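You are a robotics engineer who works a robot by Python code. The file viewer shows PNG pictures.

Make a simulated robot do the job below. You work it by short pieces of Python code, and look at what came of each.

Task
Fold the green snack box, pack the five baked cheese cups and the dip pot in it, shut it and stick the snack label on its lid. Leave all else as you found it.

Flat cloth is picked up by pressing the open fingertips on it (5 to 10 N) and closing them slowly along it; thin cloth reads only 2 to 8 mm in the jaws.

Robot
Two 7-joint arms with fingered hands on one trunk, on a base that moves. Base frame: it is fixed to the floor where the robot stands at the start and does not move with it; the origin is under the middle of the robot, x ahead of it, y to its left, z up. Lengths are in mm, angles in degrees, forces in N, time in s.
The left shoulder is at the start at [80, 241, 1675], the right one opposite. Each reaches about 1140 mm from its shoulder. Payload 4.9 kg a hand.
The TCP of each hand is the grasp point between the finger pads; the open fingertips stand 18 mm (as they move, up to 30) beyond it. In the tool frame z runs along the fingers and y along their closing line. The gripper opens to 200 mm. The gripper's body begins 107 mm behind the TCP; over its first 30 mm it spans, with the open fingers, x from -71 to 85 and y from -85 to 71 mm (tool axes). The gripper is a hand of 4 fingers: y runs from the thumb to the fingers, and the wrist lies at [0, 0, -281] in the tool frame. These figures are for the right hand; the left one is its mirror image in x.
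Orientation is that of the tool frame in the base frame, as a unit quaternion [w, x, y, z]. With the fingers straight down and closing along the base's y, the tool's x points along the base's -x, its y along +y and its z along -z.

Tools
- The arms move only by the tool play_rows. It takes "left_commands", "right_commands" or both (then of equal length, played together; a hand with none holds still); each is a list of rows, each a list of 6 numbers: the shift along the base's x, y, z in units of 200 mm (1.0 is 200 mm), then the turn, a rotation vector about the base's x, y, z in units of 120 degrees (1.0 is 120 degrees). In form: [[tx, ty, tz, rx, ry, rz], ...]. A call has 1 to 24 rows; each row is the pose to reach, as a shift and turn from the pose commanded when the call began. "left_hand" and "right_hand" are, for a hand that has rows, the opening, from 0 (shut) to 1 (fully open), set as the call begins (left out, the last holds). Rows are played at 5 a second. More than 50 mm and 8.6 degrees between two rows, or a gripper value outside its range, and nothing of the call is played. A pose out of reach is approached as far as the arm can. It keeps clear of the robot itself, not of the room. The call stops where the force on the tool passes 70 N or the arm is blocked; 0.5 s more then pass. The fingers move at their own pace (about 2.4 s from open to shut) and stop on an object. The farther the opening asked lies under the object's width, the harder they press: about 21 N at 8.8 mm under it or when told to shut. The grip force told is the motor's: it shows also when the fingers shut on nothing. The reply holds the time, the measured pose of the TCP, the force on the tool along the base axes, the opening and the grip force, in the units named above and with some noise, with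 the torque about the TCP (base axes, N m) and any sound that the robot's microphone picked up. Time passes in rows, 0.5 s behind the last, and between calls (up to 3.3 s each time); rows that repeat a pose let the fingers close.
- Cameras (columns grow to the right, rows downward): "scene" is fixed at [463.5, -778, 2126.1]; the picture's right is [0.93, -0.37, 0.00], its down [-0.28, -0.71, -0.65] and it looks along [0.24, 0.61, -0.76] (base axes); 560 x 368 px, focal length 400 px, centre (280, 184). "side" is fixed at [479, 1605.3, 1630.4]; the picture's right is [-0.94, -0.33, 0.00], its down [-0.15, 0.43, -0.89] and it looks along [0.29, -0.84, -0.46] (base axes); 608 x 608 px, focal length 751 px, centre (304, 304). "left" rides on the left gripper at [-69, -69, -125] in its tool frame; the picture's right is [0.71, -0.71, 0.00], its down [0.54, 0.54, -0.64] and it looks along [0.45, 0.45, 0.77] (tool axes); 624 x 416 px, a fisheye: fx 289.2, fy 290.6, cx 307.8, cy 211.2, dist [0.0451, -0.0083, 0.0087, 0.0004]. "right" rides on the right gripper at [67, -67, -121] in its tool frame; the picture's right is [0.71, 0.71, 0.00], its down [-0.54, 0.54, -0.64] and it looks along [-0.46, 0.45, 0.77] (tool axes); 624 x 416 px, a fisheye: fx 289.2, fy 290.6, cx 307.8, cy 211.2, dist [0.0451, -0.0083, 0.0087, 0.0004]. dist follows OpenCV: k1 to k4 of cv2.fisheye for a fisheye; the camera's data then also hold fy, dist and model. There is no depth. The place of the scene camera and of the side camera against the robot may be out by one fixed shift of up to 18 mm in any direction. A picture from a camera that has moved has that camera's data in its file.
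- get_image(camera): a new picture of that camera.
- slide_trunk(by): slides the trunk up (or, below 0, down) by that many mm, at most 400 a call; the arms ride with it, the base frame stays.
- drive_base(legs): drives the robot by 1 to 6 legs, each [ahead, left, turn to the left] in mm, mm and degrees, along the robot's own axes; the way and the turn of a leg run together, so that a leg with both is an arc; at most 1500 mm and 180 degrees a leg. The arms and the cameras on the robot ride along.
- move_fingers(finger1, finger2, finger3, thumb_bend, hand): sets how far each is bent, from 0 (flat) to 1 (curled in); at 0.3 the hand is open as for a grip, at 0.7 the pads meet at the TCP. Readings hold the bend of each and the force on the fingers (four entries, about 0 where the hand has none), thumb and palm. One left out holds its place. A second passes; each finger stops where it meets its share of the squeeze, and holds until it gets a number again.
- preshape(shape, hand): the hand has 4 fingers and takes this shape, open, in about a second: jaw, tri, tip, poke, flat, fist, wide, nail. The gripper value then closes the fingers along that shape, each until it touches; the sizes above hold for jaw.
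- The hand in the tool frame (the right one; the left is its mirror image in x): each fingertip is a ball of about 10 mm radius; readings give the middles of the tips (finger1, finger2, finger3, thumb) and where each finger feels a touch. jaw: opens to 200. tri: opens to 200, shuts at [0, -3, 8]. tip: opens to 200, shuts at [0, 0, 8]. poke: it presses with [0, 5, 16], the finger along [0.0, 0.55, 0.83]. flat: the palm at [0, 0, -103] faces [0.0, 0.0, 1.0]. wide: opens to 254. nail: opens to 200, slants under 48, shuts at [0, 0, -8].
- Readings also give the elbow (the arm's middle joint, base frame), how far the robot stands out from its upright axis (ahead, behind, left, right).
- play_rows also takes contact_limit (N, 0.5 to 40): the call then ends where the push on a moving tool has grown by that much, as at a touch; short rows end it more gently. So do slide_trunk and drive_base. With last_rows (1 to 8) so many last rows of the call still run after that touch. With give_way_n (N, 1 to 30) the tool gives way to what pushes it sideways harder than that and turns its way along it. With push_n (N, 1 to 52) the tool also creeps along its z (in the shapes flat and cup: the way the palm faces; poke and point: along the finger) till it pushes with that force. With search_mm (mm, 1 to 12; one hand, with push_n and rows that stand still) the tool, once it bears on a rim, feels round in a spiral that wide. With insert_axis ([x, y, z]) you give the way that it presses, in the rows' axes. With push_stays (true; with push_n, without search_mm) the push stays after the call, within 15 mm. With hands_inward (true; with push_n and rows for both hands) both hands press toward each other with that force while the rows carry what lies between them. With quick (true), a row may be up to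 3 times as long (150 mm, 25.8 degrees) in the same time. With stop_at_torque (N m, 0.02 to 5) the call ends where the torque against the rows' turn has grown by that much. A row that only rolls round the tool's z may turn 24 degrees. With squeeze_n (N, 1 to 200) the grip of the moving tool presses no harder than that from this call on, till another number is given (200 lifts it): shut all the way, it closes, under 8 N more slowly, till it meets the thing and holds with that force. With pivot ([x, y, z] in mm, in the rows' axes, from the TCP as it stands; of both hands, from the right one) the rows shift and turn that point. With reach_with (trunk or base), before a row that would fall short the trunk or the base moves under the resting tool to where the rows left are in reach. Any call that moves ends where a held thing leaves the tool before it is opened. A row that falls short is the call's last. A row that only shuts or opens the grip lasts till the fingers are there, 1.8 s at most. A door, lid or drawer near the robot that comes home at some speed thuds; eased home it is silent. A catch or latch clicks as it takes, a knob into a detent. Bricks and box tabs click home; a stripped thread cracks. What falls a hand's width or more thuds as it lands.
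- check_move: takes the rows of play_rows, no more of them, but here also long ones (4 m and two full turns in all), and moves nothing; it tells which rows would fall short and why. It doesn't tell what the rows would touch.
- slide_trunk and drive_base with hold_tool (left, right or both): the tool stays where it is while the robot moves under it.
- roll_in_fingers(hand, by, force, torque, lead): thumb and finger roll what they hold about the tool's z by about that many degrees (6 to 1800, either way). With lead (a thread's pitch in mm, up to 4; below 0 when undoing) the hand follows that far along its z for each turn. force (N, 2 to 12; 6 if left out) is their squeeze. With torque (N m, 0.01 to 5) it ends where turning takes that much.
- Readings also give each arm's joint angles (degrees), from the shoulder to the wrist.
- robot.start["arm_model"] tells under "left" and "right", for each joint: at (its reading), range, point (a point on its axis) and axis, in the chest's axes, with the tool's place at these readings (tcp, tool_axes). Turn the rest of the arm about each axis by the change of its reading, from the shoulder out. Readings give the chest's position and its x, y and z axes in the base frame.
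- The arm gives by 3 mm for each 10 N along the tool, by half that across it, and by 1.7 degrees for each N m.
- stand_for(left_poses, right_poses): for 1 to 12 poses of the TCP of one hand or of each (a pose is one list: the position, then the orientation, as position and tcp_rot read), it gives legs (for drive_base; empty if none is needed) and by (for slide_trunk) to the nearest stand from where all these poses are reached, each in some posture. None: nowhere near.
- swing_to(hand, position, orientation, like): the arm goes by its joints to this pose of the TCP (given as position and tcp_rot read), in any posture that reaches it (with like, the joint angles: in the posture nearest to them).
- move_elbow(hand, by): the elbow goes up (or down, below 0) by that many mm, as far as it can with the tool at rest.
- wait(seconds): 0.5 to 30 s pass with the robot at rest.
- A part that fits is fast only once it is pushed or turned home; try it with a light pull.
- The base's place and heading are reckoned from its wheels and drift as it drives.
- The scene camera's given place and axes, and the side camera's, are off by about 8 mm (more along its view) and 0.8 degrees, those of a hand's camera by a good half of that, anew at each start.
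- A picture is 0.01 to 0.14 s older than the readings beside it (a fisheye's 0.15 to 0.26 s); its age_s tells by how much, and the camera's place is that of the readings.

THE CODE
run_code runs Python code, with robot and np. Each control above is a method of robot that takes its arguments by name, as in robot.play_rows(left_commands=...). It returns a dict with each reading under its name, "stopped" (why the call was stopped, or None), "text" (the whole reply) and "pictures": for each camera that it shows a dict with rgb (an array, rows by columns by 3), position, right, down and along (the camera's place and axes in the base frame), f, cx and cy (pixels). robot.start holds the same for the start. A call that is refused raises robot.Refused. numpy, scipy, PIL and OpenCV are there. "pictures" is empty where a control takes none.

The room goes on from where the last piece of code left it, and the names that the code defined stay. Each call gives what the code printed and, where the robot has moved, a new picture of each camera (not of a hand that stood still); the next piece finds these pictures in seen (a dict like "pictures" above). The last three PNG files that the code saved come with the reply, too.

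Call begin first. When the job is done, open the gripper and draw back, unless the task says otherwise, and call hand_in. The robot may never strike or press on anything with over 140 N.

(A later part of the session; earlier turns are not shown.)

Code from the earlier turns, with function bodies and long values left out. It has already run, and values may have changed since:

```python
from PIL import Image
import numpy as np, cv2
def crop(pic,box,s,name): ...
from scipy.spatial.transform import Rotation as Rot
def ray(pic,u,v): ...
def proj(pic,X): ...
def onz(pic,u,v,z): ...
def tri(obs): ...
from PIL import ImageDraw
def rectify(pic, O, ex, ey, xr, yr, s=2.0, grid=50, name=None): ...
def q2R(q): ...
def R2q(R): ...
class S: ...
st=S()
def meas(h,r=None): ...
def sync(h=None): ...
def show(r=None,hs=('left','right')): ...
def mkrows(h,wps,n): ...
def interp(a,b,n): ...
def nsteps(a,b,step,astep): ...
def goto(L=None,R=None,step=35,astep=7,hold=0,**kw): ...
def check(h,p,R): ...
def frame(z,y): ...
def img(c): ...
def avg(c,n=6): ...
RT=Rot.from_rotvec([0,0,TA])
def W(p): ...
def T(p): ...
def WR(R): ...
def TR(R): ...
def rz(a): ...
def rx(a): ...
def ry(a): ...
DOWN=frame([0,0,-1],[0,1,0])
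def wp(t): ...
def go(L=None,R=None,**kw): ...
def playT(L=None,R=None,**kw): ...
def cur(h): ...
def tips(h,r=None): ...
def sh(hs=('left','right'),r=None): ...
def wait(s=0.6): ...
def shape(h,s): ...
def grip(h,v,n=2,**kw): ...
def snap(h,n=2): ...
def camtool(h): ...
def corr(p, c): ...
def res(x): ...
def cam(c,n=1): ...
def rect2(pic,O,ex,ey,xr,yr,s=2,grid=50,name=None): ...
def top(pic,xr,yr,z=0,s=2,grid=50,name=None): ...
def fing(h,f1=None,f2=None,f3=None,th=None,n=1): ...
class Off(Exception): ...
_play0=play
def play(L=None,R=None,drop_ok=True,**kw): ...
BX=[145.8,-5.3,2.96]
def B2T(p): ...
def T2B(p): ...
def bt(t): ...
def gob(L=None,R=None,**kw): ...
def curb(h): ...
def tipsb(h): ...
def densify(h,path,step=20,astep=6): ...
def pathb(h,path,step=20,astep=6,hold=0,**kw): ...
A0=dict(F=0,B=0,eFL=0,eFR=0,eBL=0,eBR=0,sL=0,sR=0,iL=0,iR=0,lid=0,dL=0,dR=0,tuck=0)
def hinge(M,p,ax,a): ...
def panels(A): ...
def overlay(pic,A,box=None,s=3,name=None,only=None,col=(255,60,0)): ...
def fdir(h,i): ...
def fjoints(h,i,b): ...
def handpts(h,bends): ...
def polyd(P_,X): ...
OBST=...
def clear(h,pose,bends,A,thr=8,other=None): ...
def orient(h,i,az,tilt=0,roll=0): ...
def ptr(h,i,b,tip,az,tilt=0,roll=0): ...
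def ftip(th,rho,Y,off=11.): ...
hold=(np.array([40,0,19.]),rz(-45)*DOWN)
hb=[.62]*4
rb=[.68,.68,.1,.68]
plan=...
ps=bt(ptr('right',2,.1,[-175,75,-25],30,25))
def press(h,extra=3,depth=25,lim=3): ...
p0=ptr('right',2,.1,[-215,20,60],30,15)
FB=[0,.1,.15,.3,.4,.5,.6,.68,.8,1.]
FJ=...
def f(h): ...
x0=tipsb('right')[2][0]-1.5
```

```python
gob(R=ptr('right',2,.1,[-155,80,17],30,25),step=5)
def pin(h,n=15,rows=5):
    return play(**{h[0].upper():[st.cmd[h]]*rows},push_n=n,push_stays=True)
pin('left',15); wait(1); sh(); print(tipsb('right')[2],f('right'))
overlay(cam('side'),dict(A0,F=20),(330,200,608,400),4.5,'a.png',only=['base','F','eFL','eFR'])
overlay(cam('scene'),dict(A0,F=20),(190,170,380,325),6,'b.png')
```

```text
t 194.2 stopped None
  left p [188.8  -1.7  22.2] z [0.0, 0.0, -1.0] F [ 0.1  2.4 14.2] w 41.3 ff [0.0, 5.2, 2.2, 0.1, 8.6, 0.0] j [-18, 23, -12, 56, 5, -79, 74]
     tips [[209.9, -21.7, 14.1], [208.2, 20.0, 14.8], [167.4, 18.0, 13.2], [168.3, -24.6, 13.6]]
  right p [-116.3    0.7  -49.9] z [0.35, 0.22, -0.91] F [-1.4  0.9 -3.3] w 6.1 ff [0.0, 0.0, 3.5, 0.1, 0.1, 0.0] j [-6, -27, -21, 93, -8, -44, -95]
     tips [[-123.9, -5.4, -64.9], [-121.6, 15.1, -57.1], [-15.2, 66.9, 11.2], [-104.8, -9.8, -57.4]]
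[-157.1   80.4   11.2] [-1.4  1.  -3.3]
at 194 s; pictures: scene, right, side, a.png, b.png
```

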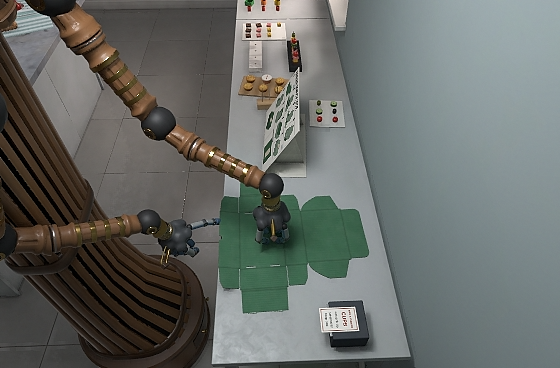

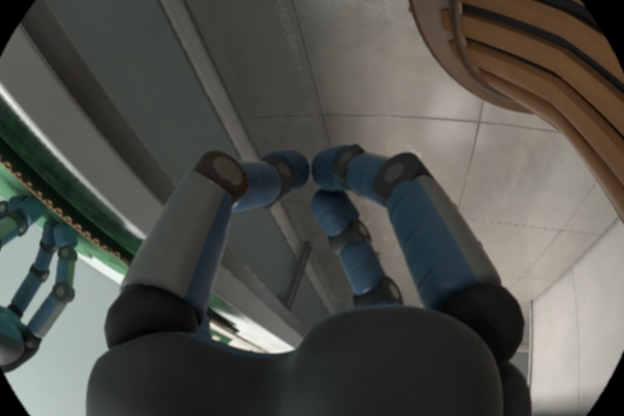

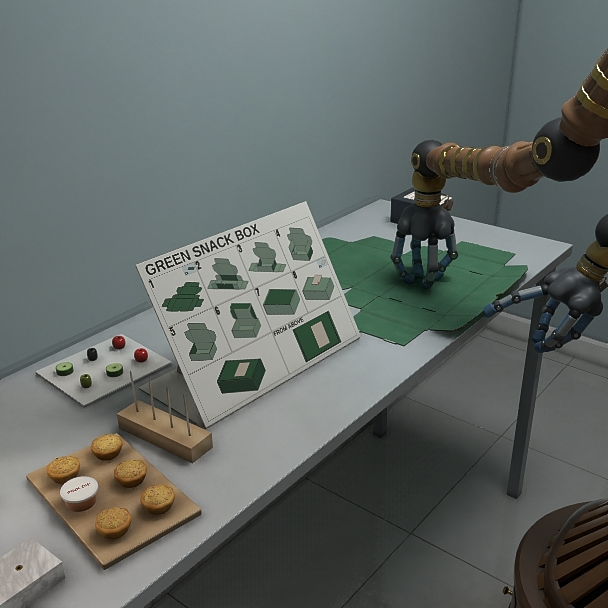

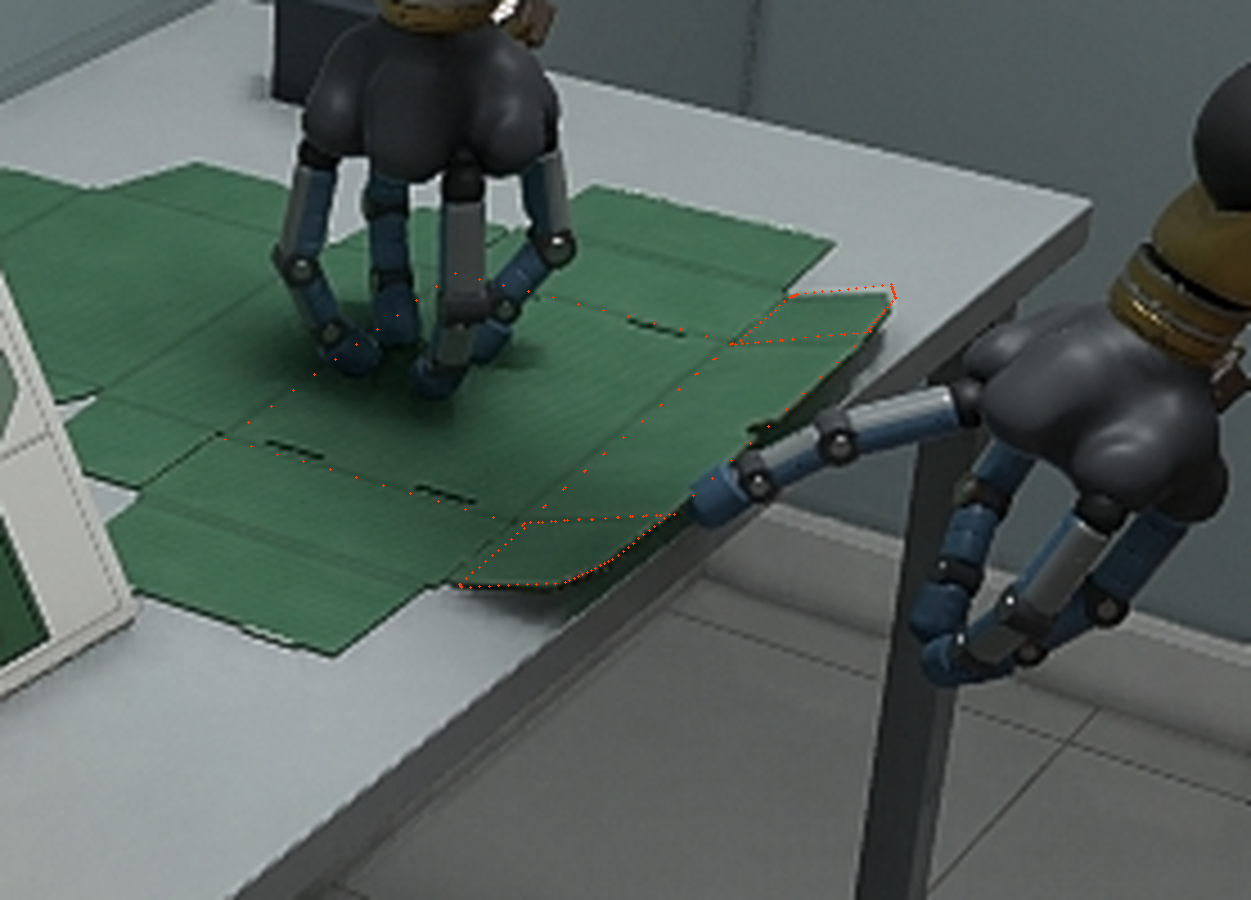

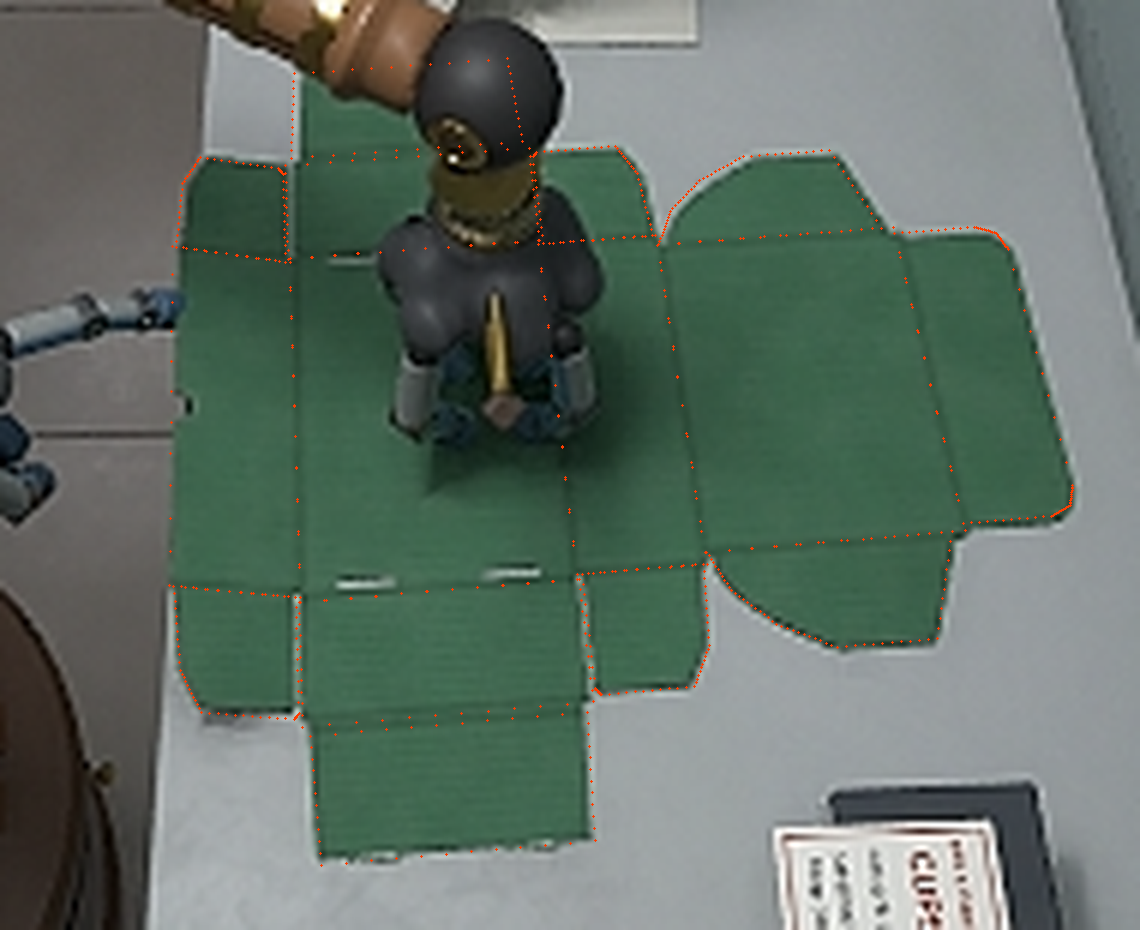

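```python
BX=[147.3,-5.3,2.2]
pin('left',22)
def arcF(ths,rho=66,Y=70,tl=None):
    for t in ths:
        til=np.interp(t,[20,45,60,90],[25,12,3,-10]); y=np.interp(t,[20,60],[78,40])
        pathb('right',[ptr('right',2,.1,ftip(t,rho,y),30,til)],step=6,astep=4,hold=2)
        tp=tipsb('right')[2]; F=f('right'); d=tp-[-82,0,.8]; r_=np.hypot(d[0],d[2]); th=np.degrees(np.arctan2(d[2],-d[0])+np.arcsin(11/r_))
        print(t,tp,'ang %.1f'%th,F,'tau %.0f'%(-(d[2]*F[0]-d[0]*F[2])),'L',f('left'))
arcF([28],rho=72); arcF([35,45,60,75,90])
overlay(cam('side'),dict(A0,F=85),(330,200,608,400),4.5,'a.png',only=['base','F','eFL','eFR'])
```

```text
28 [-155.    73.2   20.5] ang 23.4 [-4.3  2.  -2.2] tau 246 L [-1.6  0.9 21.7]
35 [-150.    67.9   25. ] ang 28.3 [-5.6  1.7 -1.6] tau 244 L [-1.4  0.9 20.9]
45 [-144.9   56.9   36.1] ang 38.1 [-4.   2.3 -1.7] tau 249 L [-1.3  1.3 21.7]
60 [-130.4   41.3   50.4] ang 54.9 [-4.3  1.3 -0.4] tau 236 L [-0.7  1.  21.7]
75 [-116.8   40.6   59.2] ang 68.5 [-3.6  0.5 -1. ] tau 246 L [-2.7 -0.2 22.6]
90 [-99.1  40.3  67.1] ang 84.8 [-3.5  0.7 -1.3] tau 253 L [-2.3  0.8 22.5]
at 206 s; pictures: scene, right, side, a.png
```

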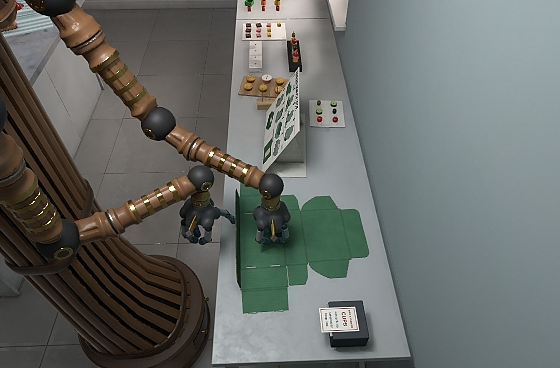

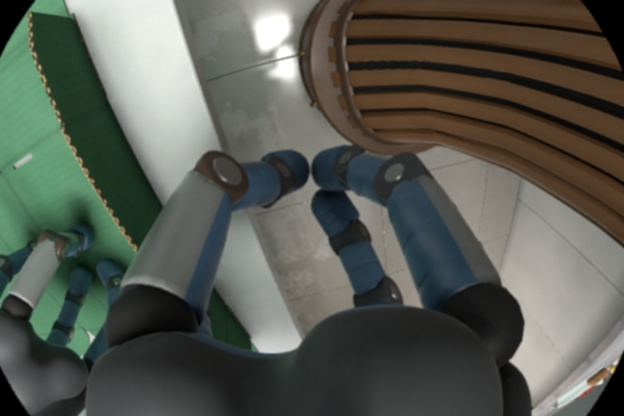

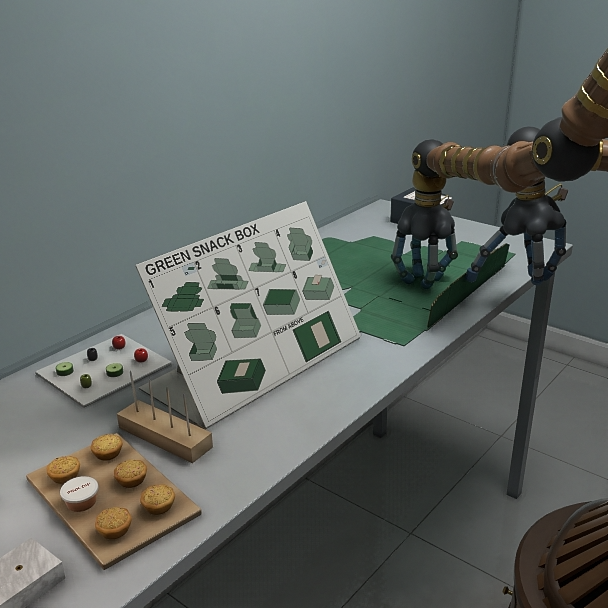

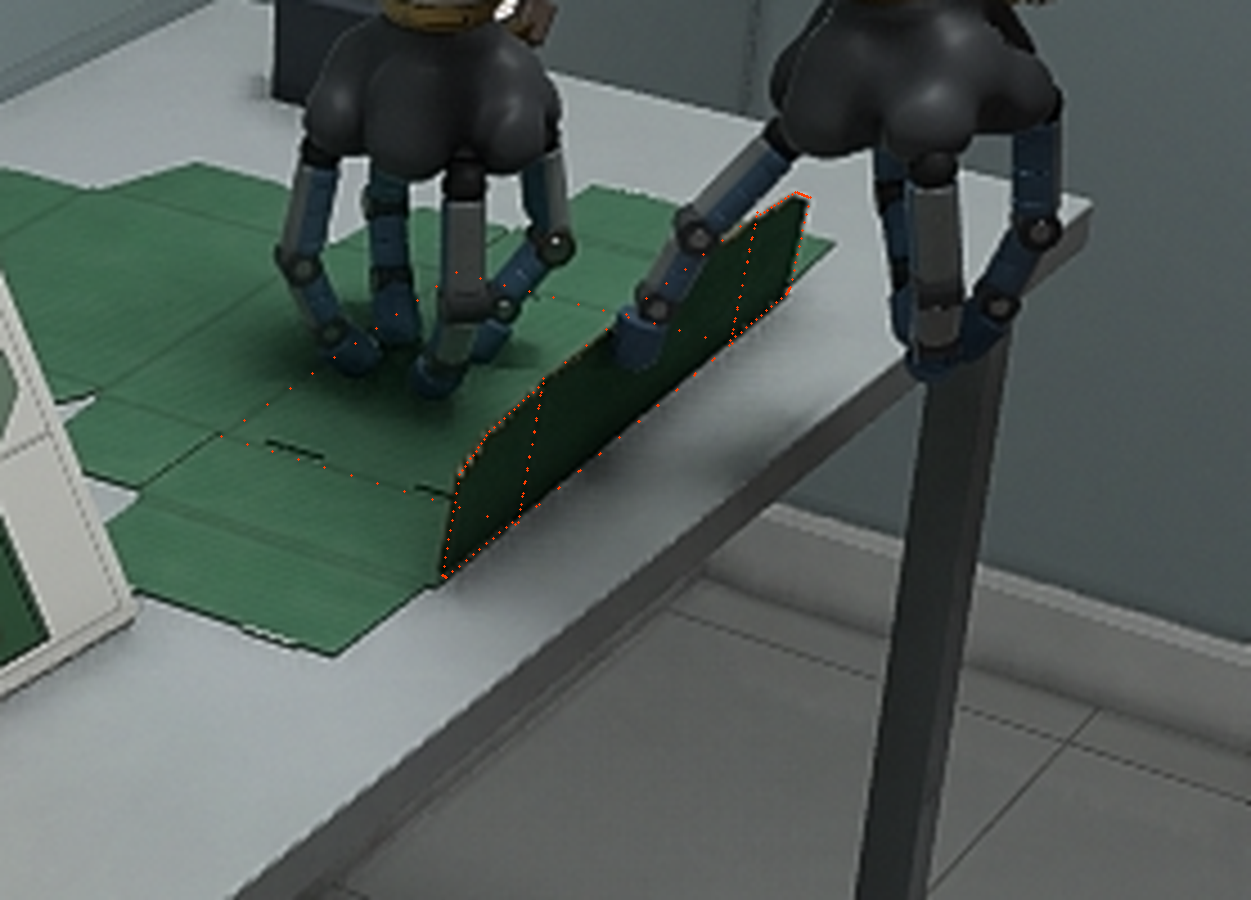

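```python
arcF([84,78,72,66,50])
wait(2)
def edgefit(pics,A,keys,only,rng=25,step=1):
    pass
overlay(cam('side'),dict(A0,F=68),(330,200,608,400),4.5,'a.png',only=['base','F','eFL','eFR'])
overlay(cam('right'),dict(A0,F=68),(0,0,312,416),3,'b.png',only=['base','F','eFL','eFR'])
```

```text
84 [-102.9   42.    63.4] ang 81.1 [-2.5  0.8 -0.8] tau 176 L [-2.3  1.  22.4]
78 [-108.3   40.    63.4] ang 76.5 [-1.7  0.2 -0.7] tau 126 L [-1.9  0.5 21.6]
72 [-116.    38.6   60.4] ang 69.5 [-1.6  0.1 -0.7] tau 119 L [-4.5 -2.  20.8]
66 [-118.    37.8   56.4] ang 66.7 [-0.6  0.1 -1.2] tau 76 L [-1.4  1.9 23.6]
50 [-130.6   49.7   46.9] ang 52.9 [0.  0.1 0.1] tau -4 L [-1.7  1.3 23. ]
at 214 s; pictures: scene, right, side, a.png, b.png
```

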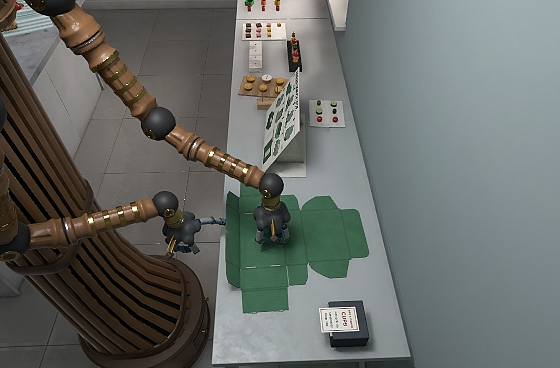

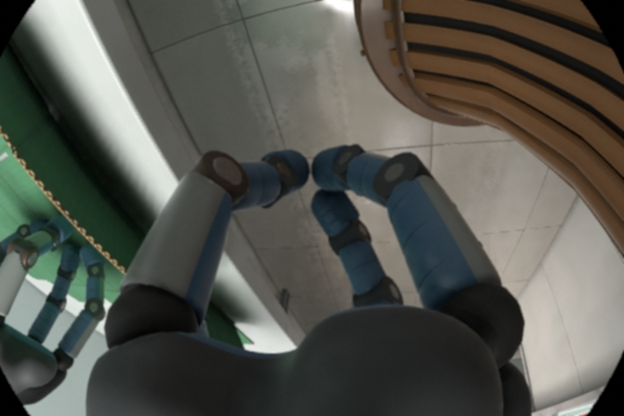

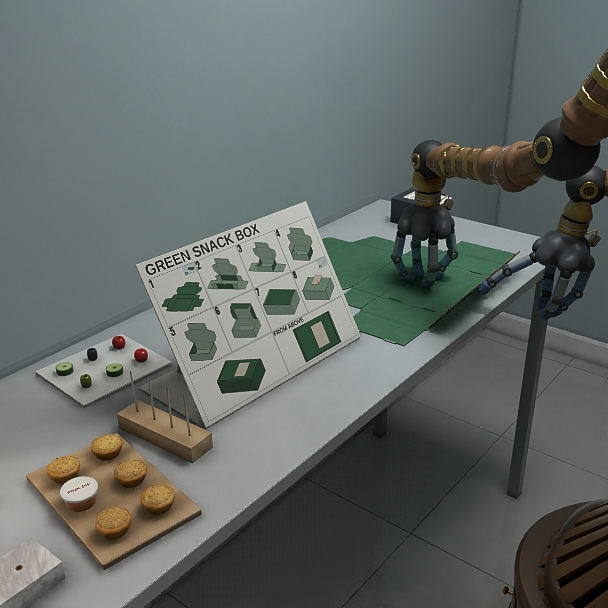

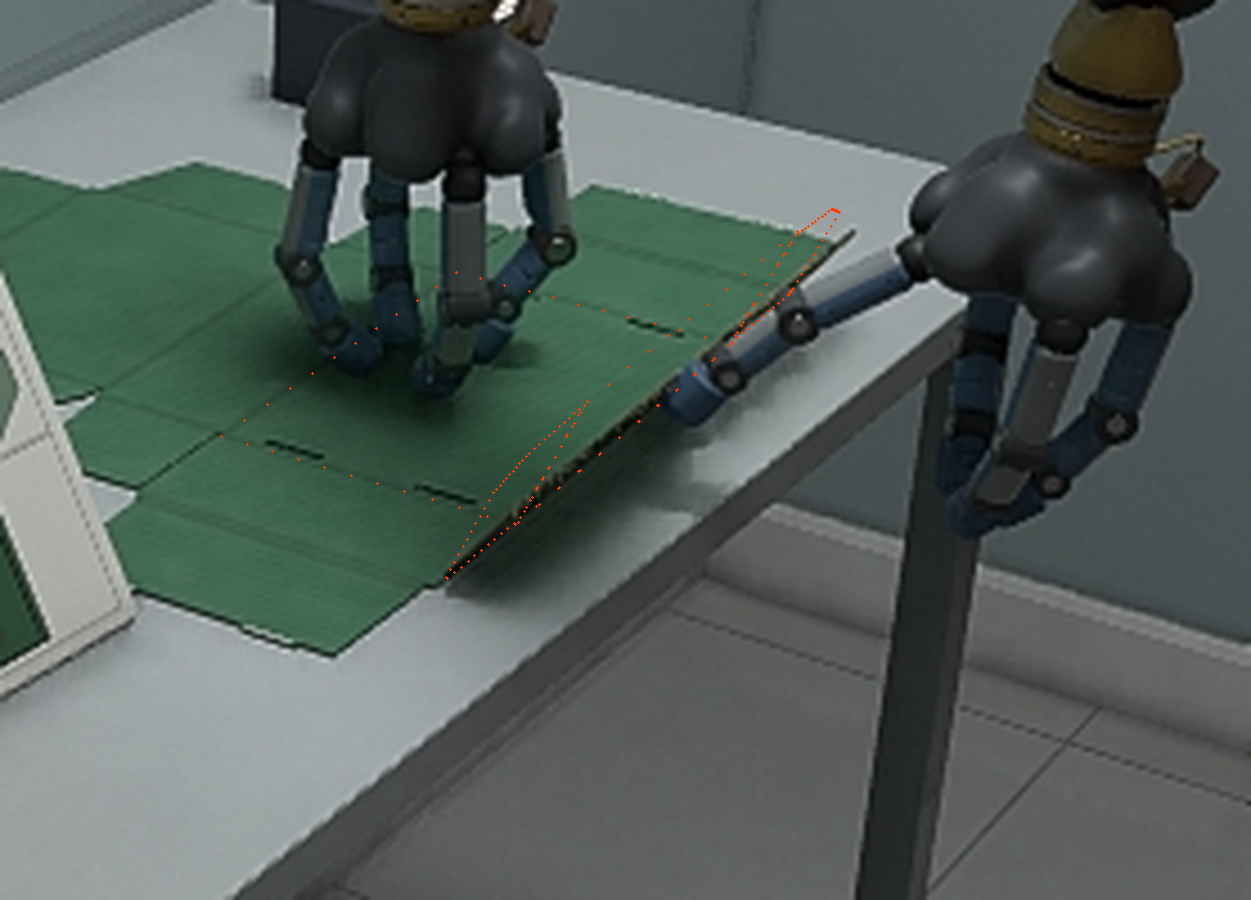

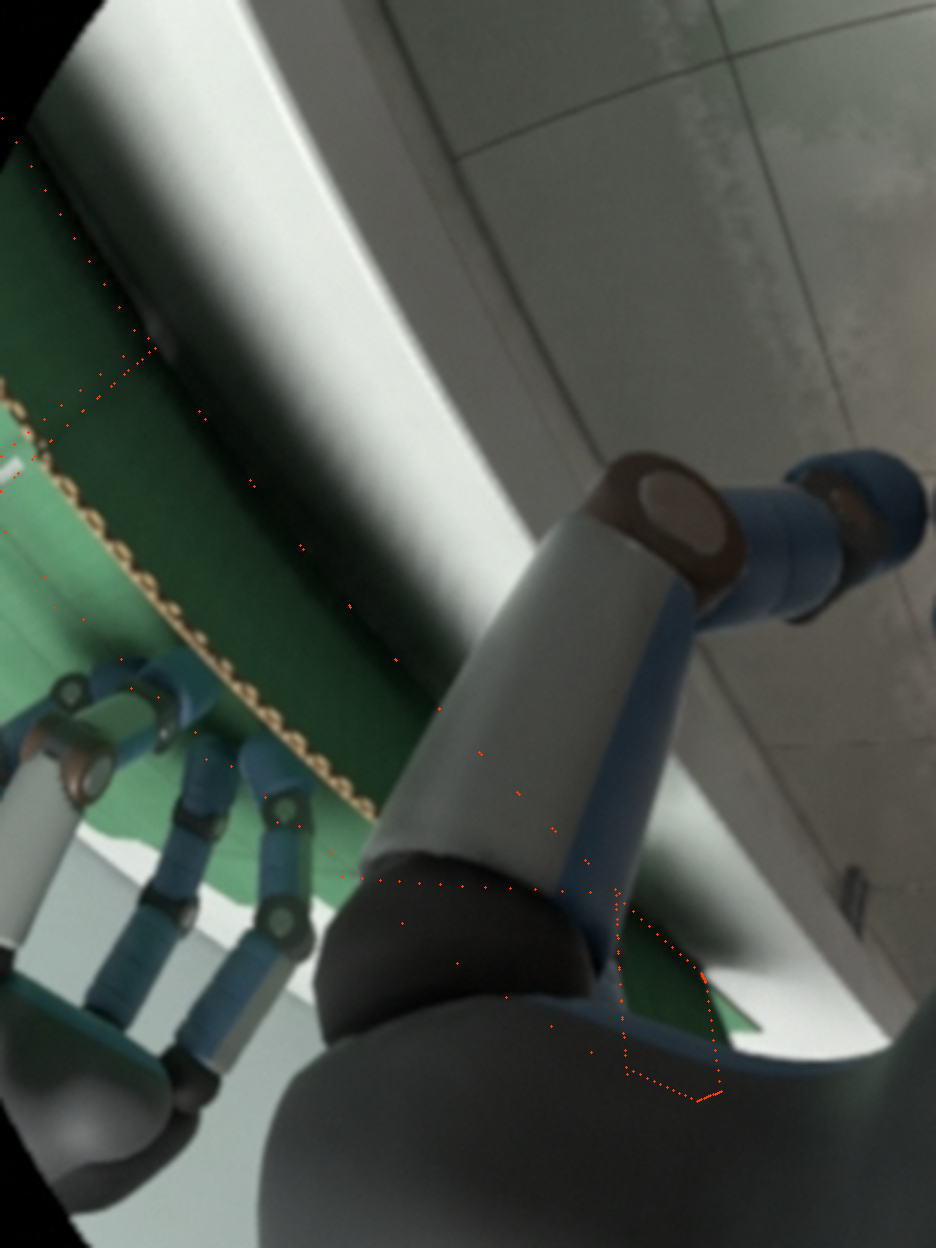

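```python
gob(R=ptr('right',2,.1,[-190,20,70],30,0))
gob(R=([-220,-330,120],DOWN))
fing('right',0,0,0,.62,n=2)
def scoop(h,i,b,tip,az,tilt):
    # finger i curled, its distal link points toward az; tilt>0 makes it flatter
    R=orient(h,i,az+180,-tilt); return np.array(tip,float)-R.apply(fjoints(h,i,b)[3]),R
ps=scoop('right',3,.62,[0,-312,40],90,14); print(clear('right',scoop('right',3,.62,[0,-312,11],90,14),[0,0,0,.62],dict(A0,F=55),thr=15))
gob(R=(ps[0]+[0,0,60],ps[1])); gob(R=ps); wait(); sync('right'); gob(R=scoop('right',3,.62,[0,-312,22],90,14))
press('right',1.0,depth=18,lim=2); print(tipsb('right'),st.r.get('right_touch'),st.r['right_fingertips'],f('right'))
p,R=curb('right')
for dy in [10,16,20,24,28]:
    gob(R=(p+[0,dy,0],R),step=3,hold=2); print(dy,tipsb('right')[3],f('right'),st.r.get('right_touch'))
crop(cam('right',2),(150,60,450,300),4,'a.png')
```

```text
f4.2-table:0
  >> stopped in row 8 (right hand): the force on the tool changed by as much as was asked
touch at [ 157.3 -288.4   26.1]
[[-138.7 -284.2   33.8]
 [   1.1 -148.7   68.1]
 [ 140.5 -285.4   35.5]
 [   0.  -307.3   13. ]] None [[138.9, 0.2, -9.3], [-0.5, 140.4, -9.9], [-140.3, 0.3, -10.7], [0.1, -26.8, 5.7]] [ 0.2 -0.9  0.5]
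10 [   0.1 -299.7   10.4] [ 0.4 -0.1  1. ] None
16 [   0.4 -292.9   10.5] [-0.  -0.1  0.2] [None, None, None, [0.0, -30.2, 18.8]]
20 [   0.  -288.3   12.6] [0.1 0.3 0.2] None
24 [   0.2 -286.5   11.6] [ 0.8 -4.7  0.6] [None, None, None, [1.3, -29.0, 17.6]]
28 [  -0.1 -287.3   11.4] [-0.2 -9.3  3.6] [None, None, None, [2.2, -31.4, 18.8]]
at 236 s; pictures: scene, right, side, a.png
```

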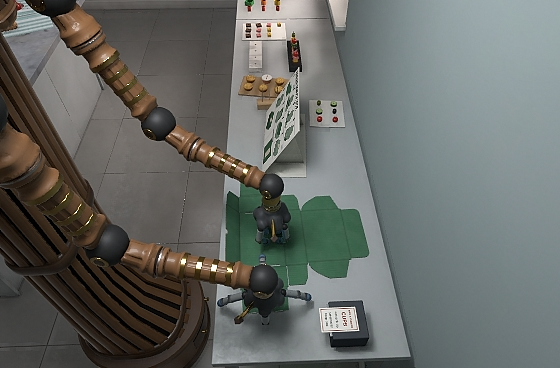

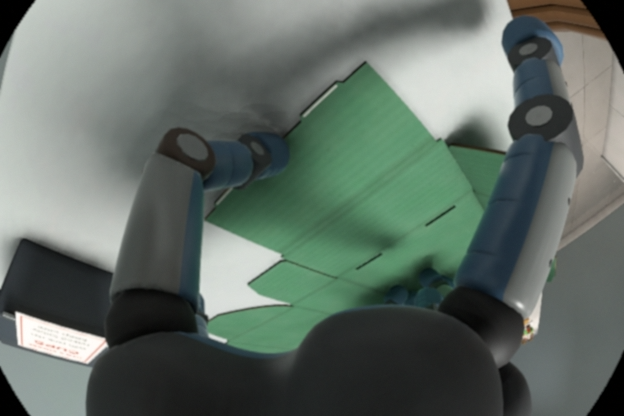

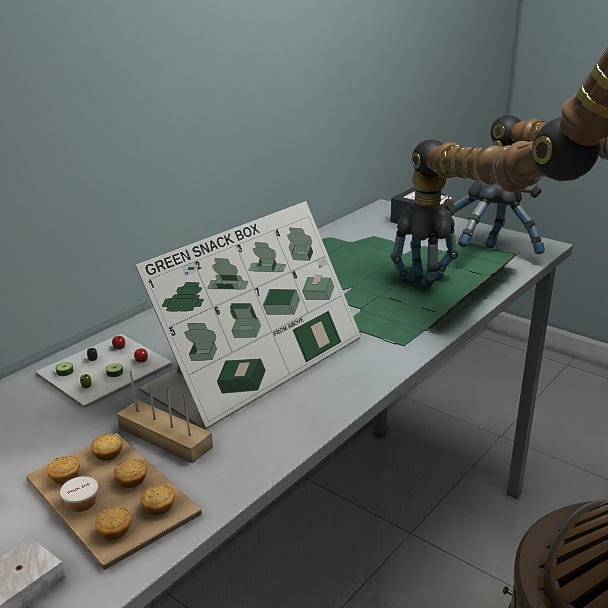

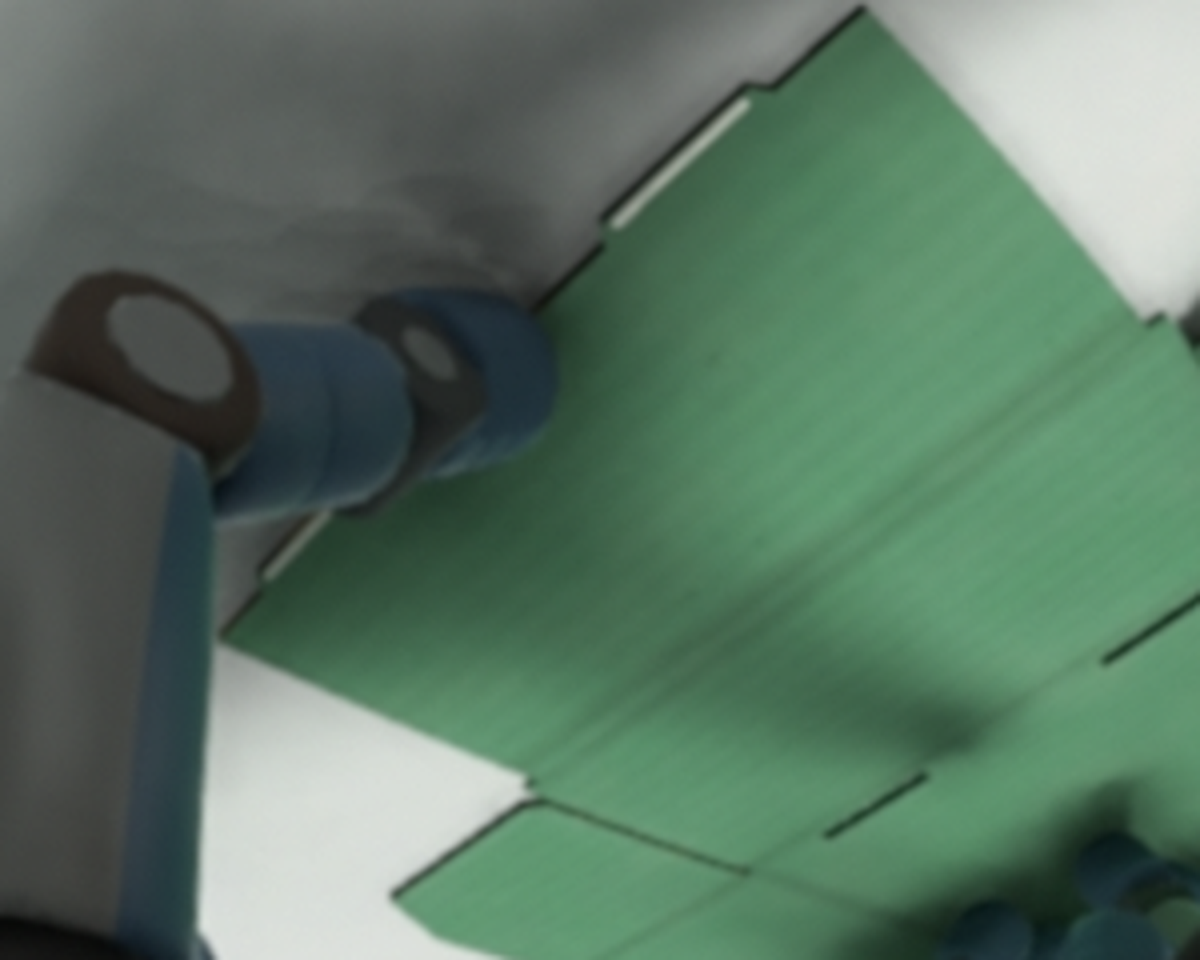

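```python
p,R=curb('right')
for dy,dz in [(-1,3),(-1,7),(0,12),(1,20)]:
    gob(R=(p+[0,dy,dz],R),step=3,hold=2); print(dy,dz,tipsb('right')[3],f('right'),st.r.get('right_touch'))
crop(cam('right',2),(150,60,450,300),4,'a.png')
```

```text
-1 3 [   0.2 -286.8   14.1] [ -0.1 -10.5   0.2] [None, None, None, [2.2, -30.6, 18.1]]
-1 7 [  -0.8 -286.4   17.2] [  0.2 -10.5   0.5] [None, None, None, [2.2, -30.2, 17.3]]
0 12 [  -0.4 -285.2   22.6] [ 0.3 -9.6  0.8] [None, None, None, [2.1, -29.8, 16.9]]
1 20 [  -1.6 -283.1   30.5] [-0.1 -7.9  1.2] [None, None, None, [1.7, -30.4, 20.1]]
at 241 s; pictures: scene, right, side, a.png
```

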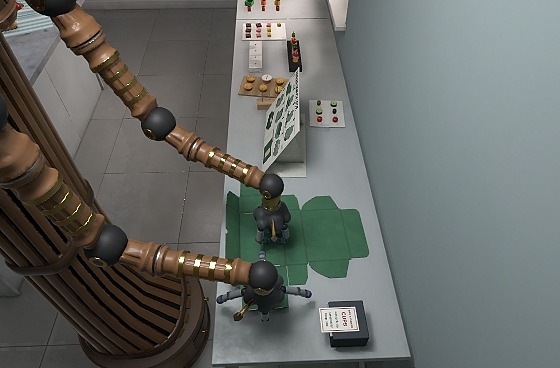

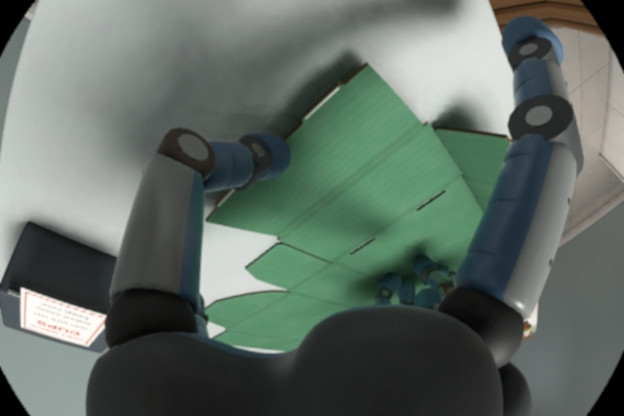

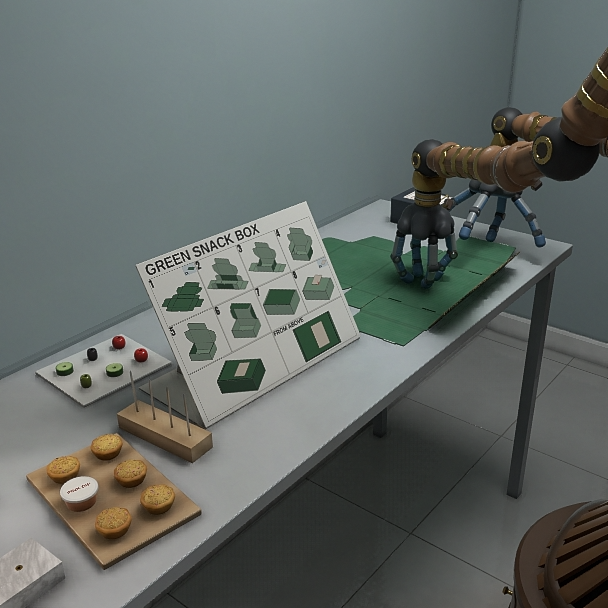

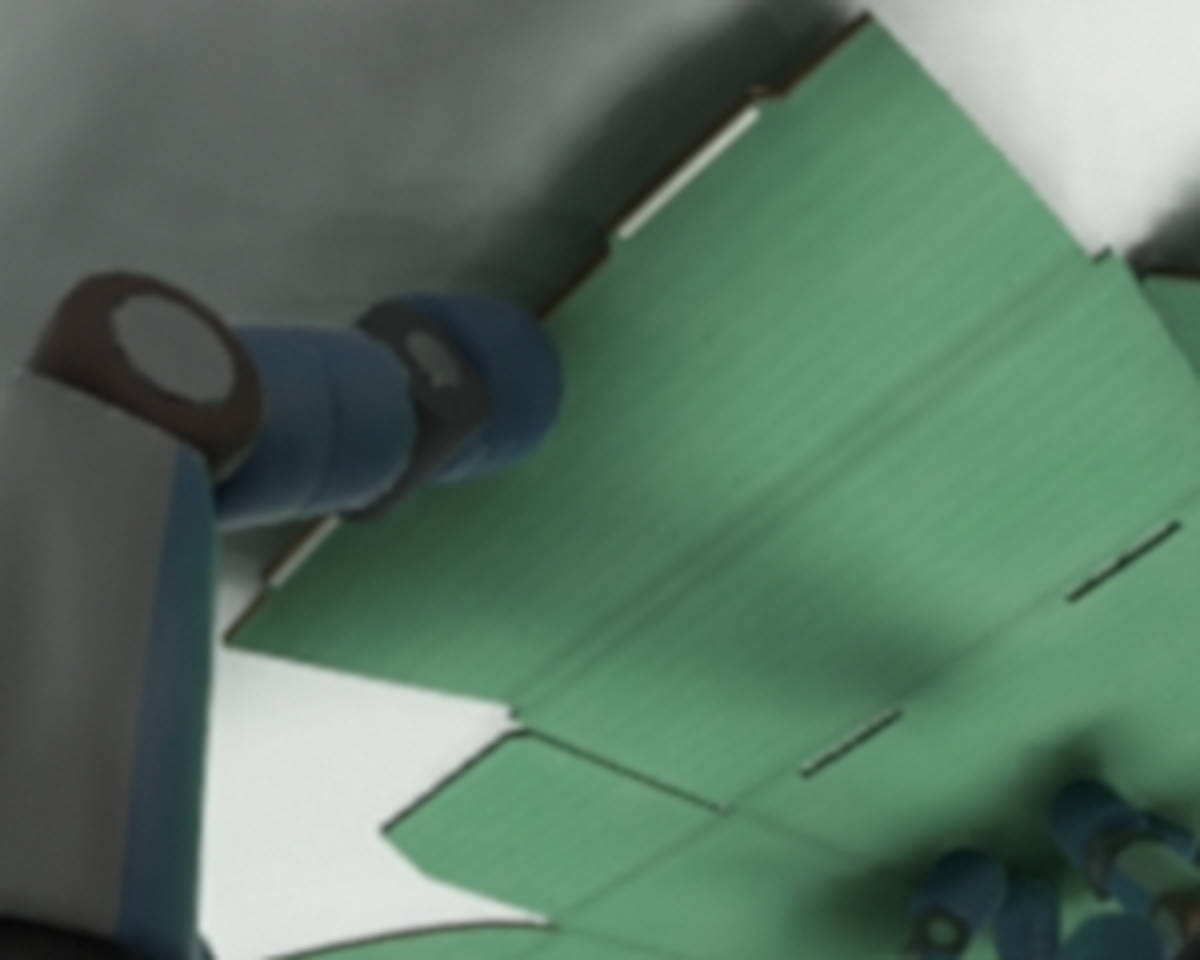

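```python
pathb('right',[(p+[0,-1,8],R),(p+[0,-3,2],R),(p+[0,-20,3],R),(p+[0,-25,90],R)],step=8)
pl,Rl=curb('left'); sync('left'); pl,Rl=curb('left')
gob(L=(pl+[0,0,40],Rl)); gob(L=(pl+[-60,30,110],ry(-25)*Rl))
gob(R=([0,-300,130],ry(-20)*DOWN))
wait(); sh()
st.r=robot.drive_base(legs=[[110,-2,-1]]); print(st.r['stopped'],st.r['robot x, y, heading']); wait(1.5); sync(); sh()
```

```text
t 249.3 stopped None
  left p [126.   25.  122.6] z [0.43, 0.02, -0.9] F [0.2 0.2 0.4] w 40.9 ff [0.1, 0.1, 0.1, 0.0, 0.1, 0.0] j [-16, -3, -14, 100, -14, -76, 78]
     tips [[149.2, 4.6, 123.5], [148.0, 47.0, 124.0], [109.3, 46.6, 106.6], [111.3, 2.8, 106.4]]
  right p [ 160.2 -305.3  129.4] z [0.34, 0.02, -0.94] F [-0.   0.1  0.1] w 128.3 ff [0.0, 0.1, 0.0, 0.0, 0.1, 0.0] j [7, -3, 3, 103, 4, -80, -101]
     tips [[26.6, -310.2, 90.6], [151.8, -165.1, 139.2], [288.3, -300.1, 187.5], [163.3, -335.1, 122.3]]
None [242.4, 168.0, -19.3]
t 252.8 stopped None
  left p [234.9  14.6 121.8] z [0.43, 0.01, -0.9] F [-0.  -0.   0.1] w 40.9 ff [0.0, 0.0, 0.0, 0.1, 0.0, 0.1] j [-16, -3, -14, 100, -14, -76, 78]
     tips [[257.8, -6.3, 122.7], [257.3, 36.2, 123.1], [218.6, 36.4, 105.7], [219.8, -7.5, 105.7]]
  right p [ 265.1 -315.5  130.1] z [0.34, 0.01, -0.94] F [0.1 0.  0.1] w 128.3 ff [0.0, 0.0, 0.0, 0.0, 0.0, 0.0] j [7, -4, 3, 103, 4, -80, -101]
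     tips [[131.4, -317.9, 91.5], [259.3, -175.2, 140.0], [393.4, -312.7, 188.0], [267.7, -345.3, 122.9]]
at 253 s; pictures: scene, right, left, side
```

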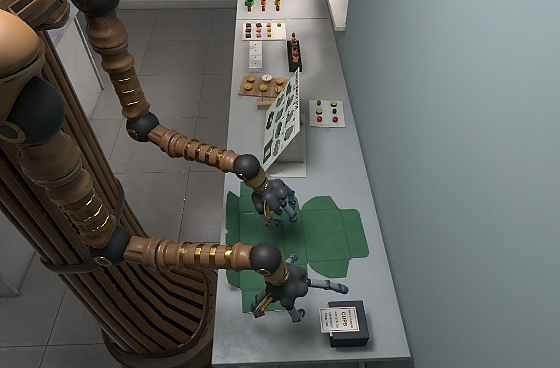

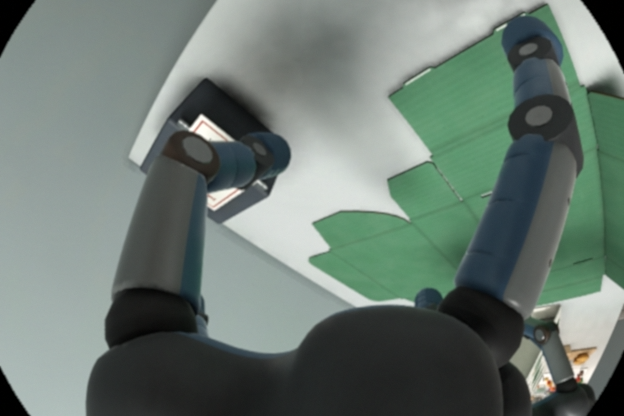

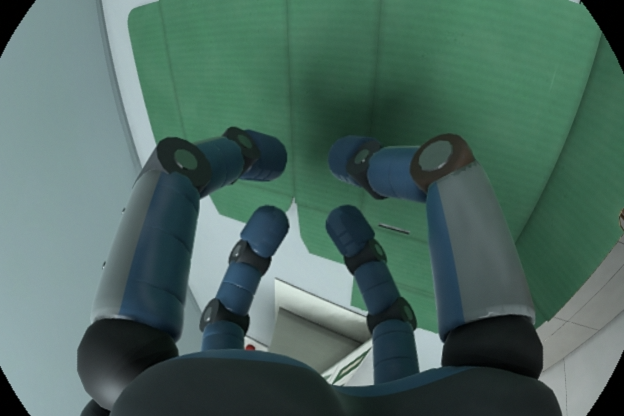

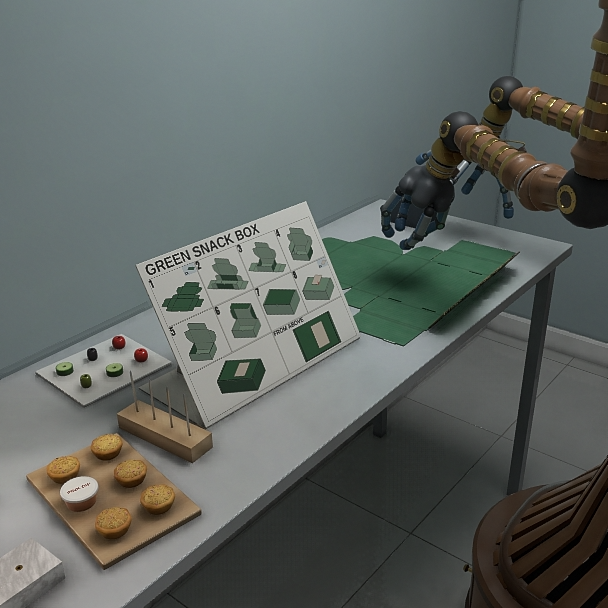

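```python
A=dict(A0,F=54)
overlay(cam('right'),A,None,2,'a.png'); overlay(cam('left'),A,None,2,'b.png'); overlay(cam('scene'),A,(190,170,380,325),6,'c.png')
def chk(h,ps): ps=bt(ps); return check(h,W(ps[0]),WR(ps[1])).split('\n')[0][:250]
print(chk('right',scoop('right',3,.62,[257,-200,11],90,14)))
print(chk('right',ptr('right',2,.1,[240,-200,12],90,-10)))
print(chk('right',ptr('right',1,.1,[146,-100,75],150,20)))
print(T(st.r['chest position']))
```

```text
every row is in reach
every row is in reach
right hand would fall short: row 1 (row 1: the arm is stretched; short by 37.0 mm and 11.0 degrees; the last pose is in reach with the trunk moved by -100.0 mm; with reach_with the robot looks for a place from which the rows are in reach)
[-333.3   -3.6  815.5]
at 253 s; pictures: scene, side, a.png, b.png, c.png
```

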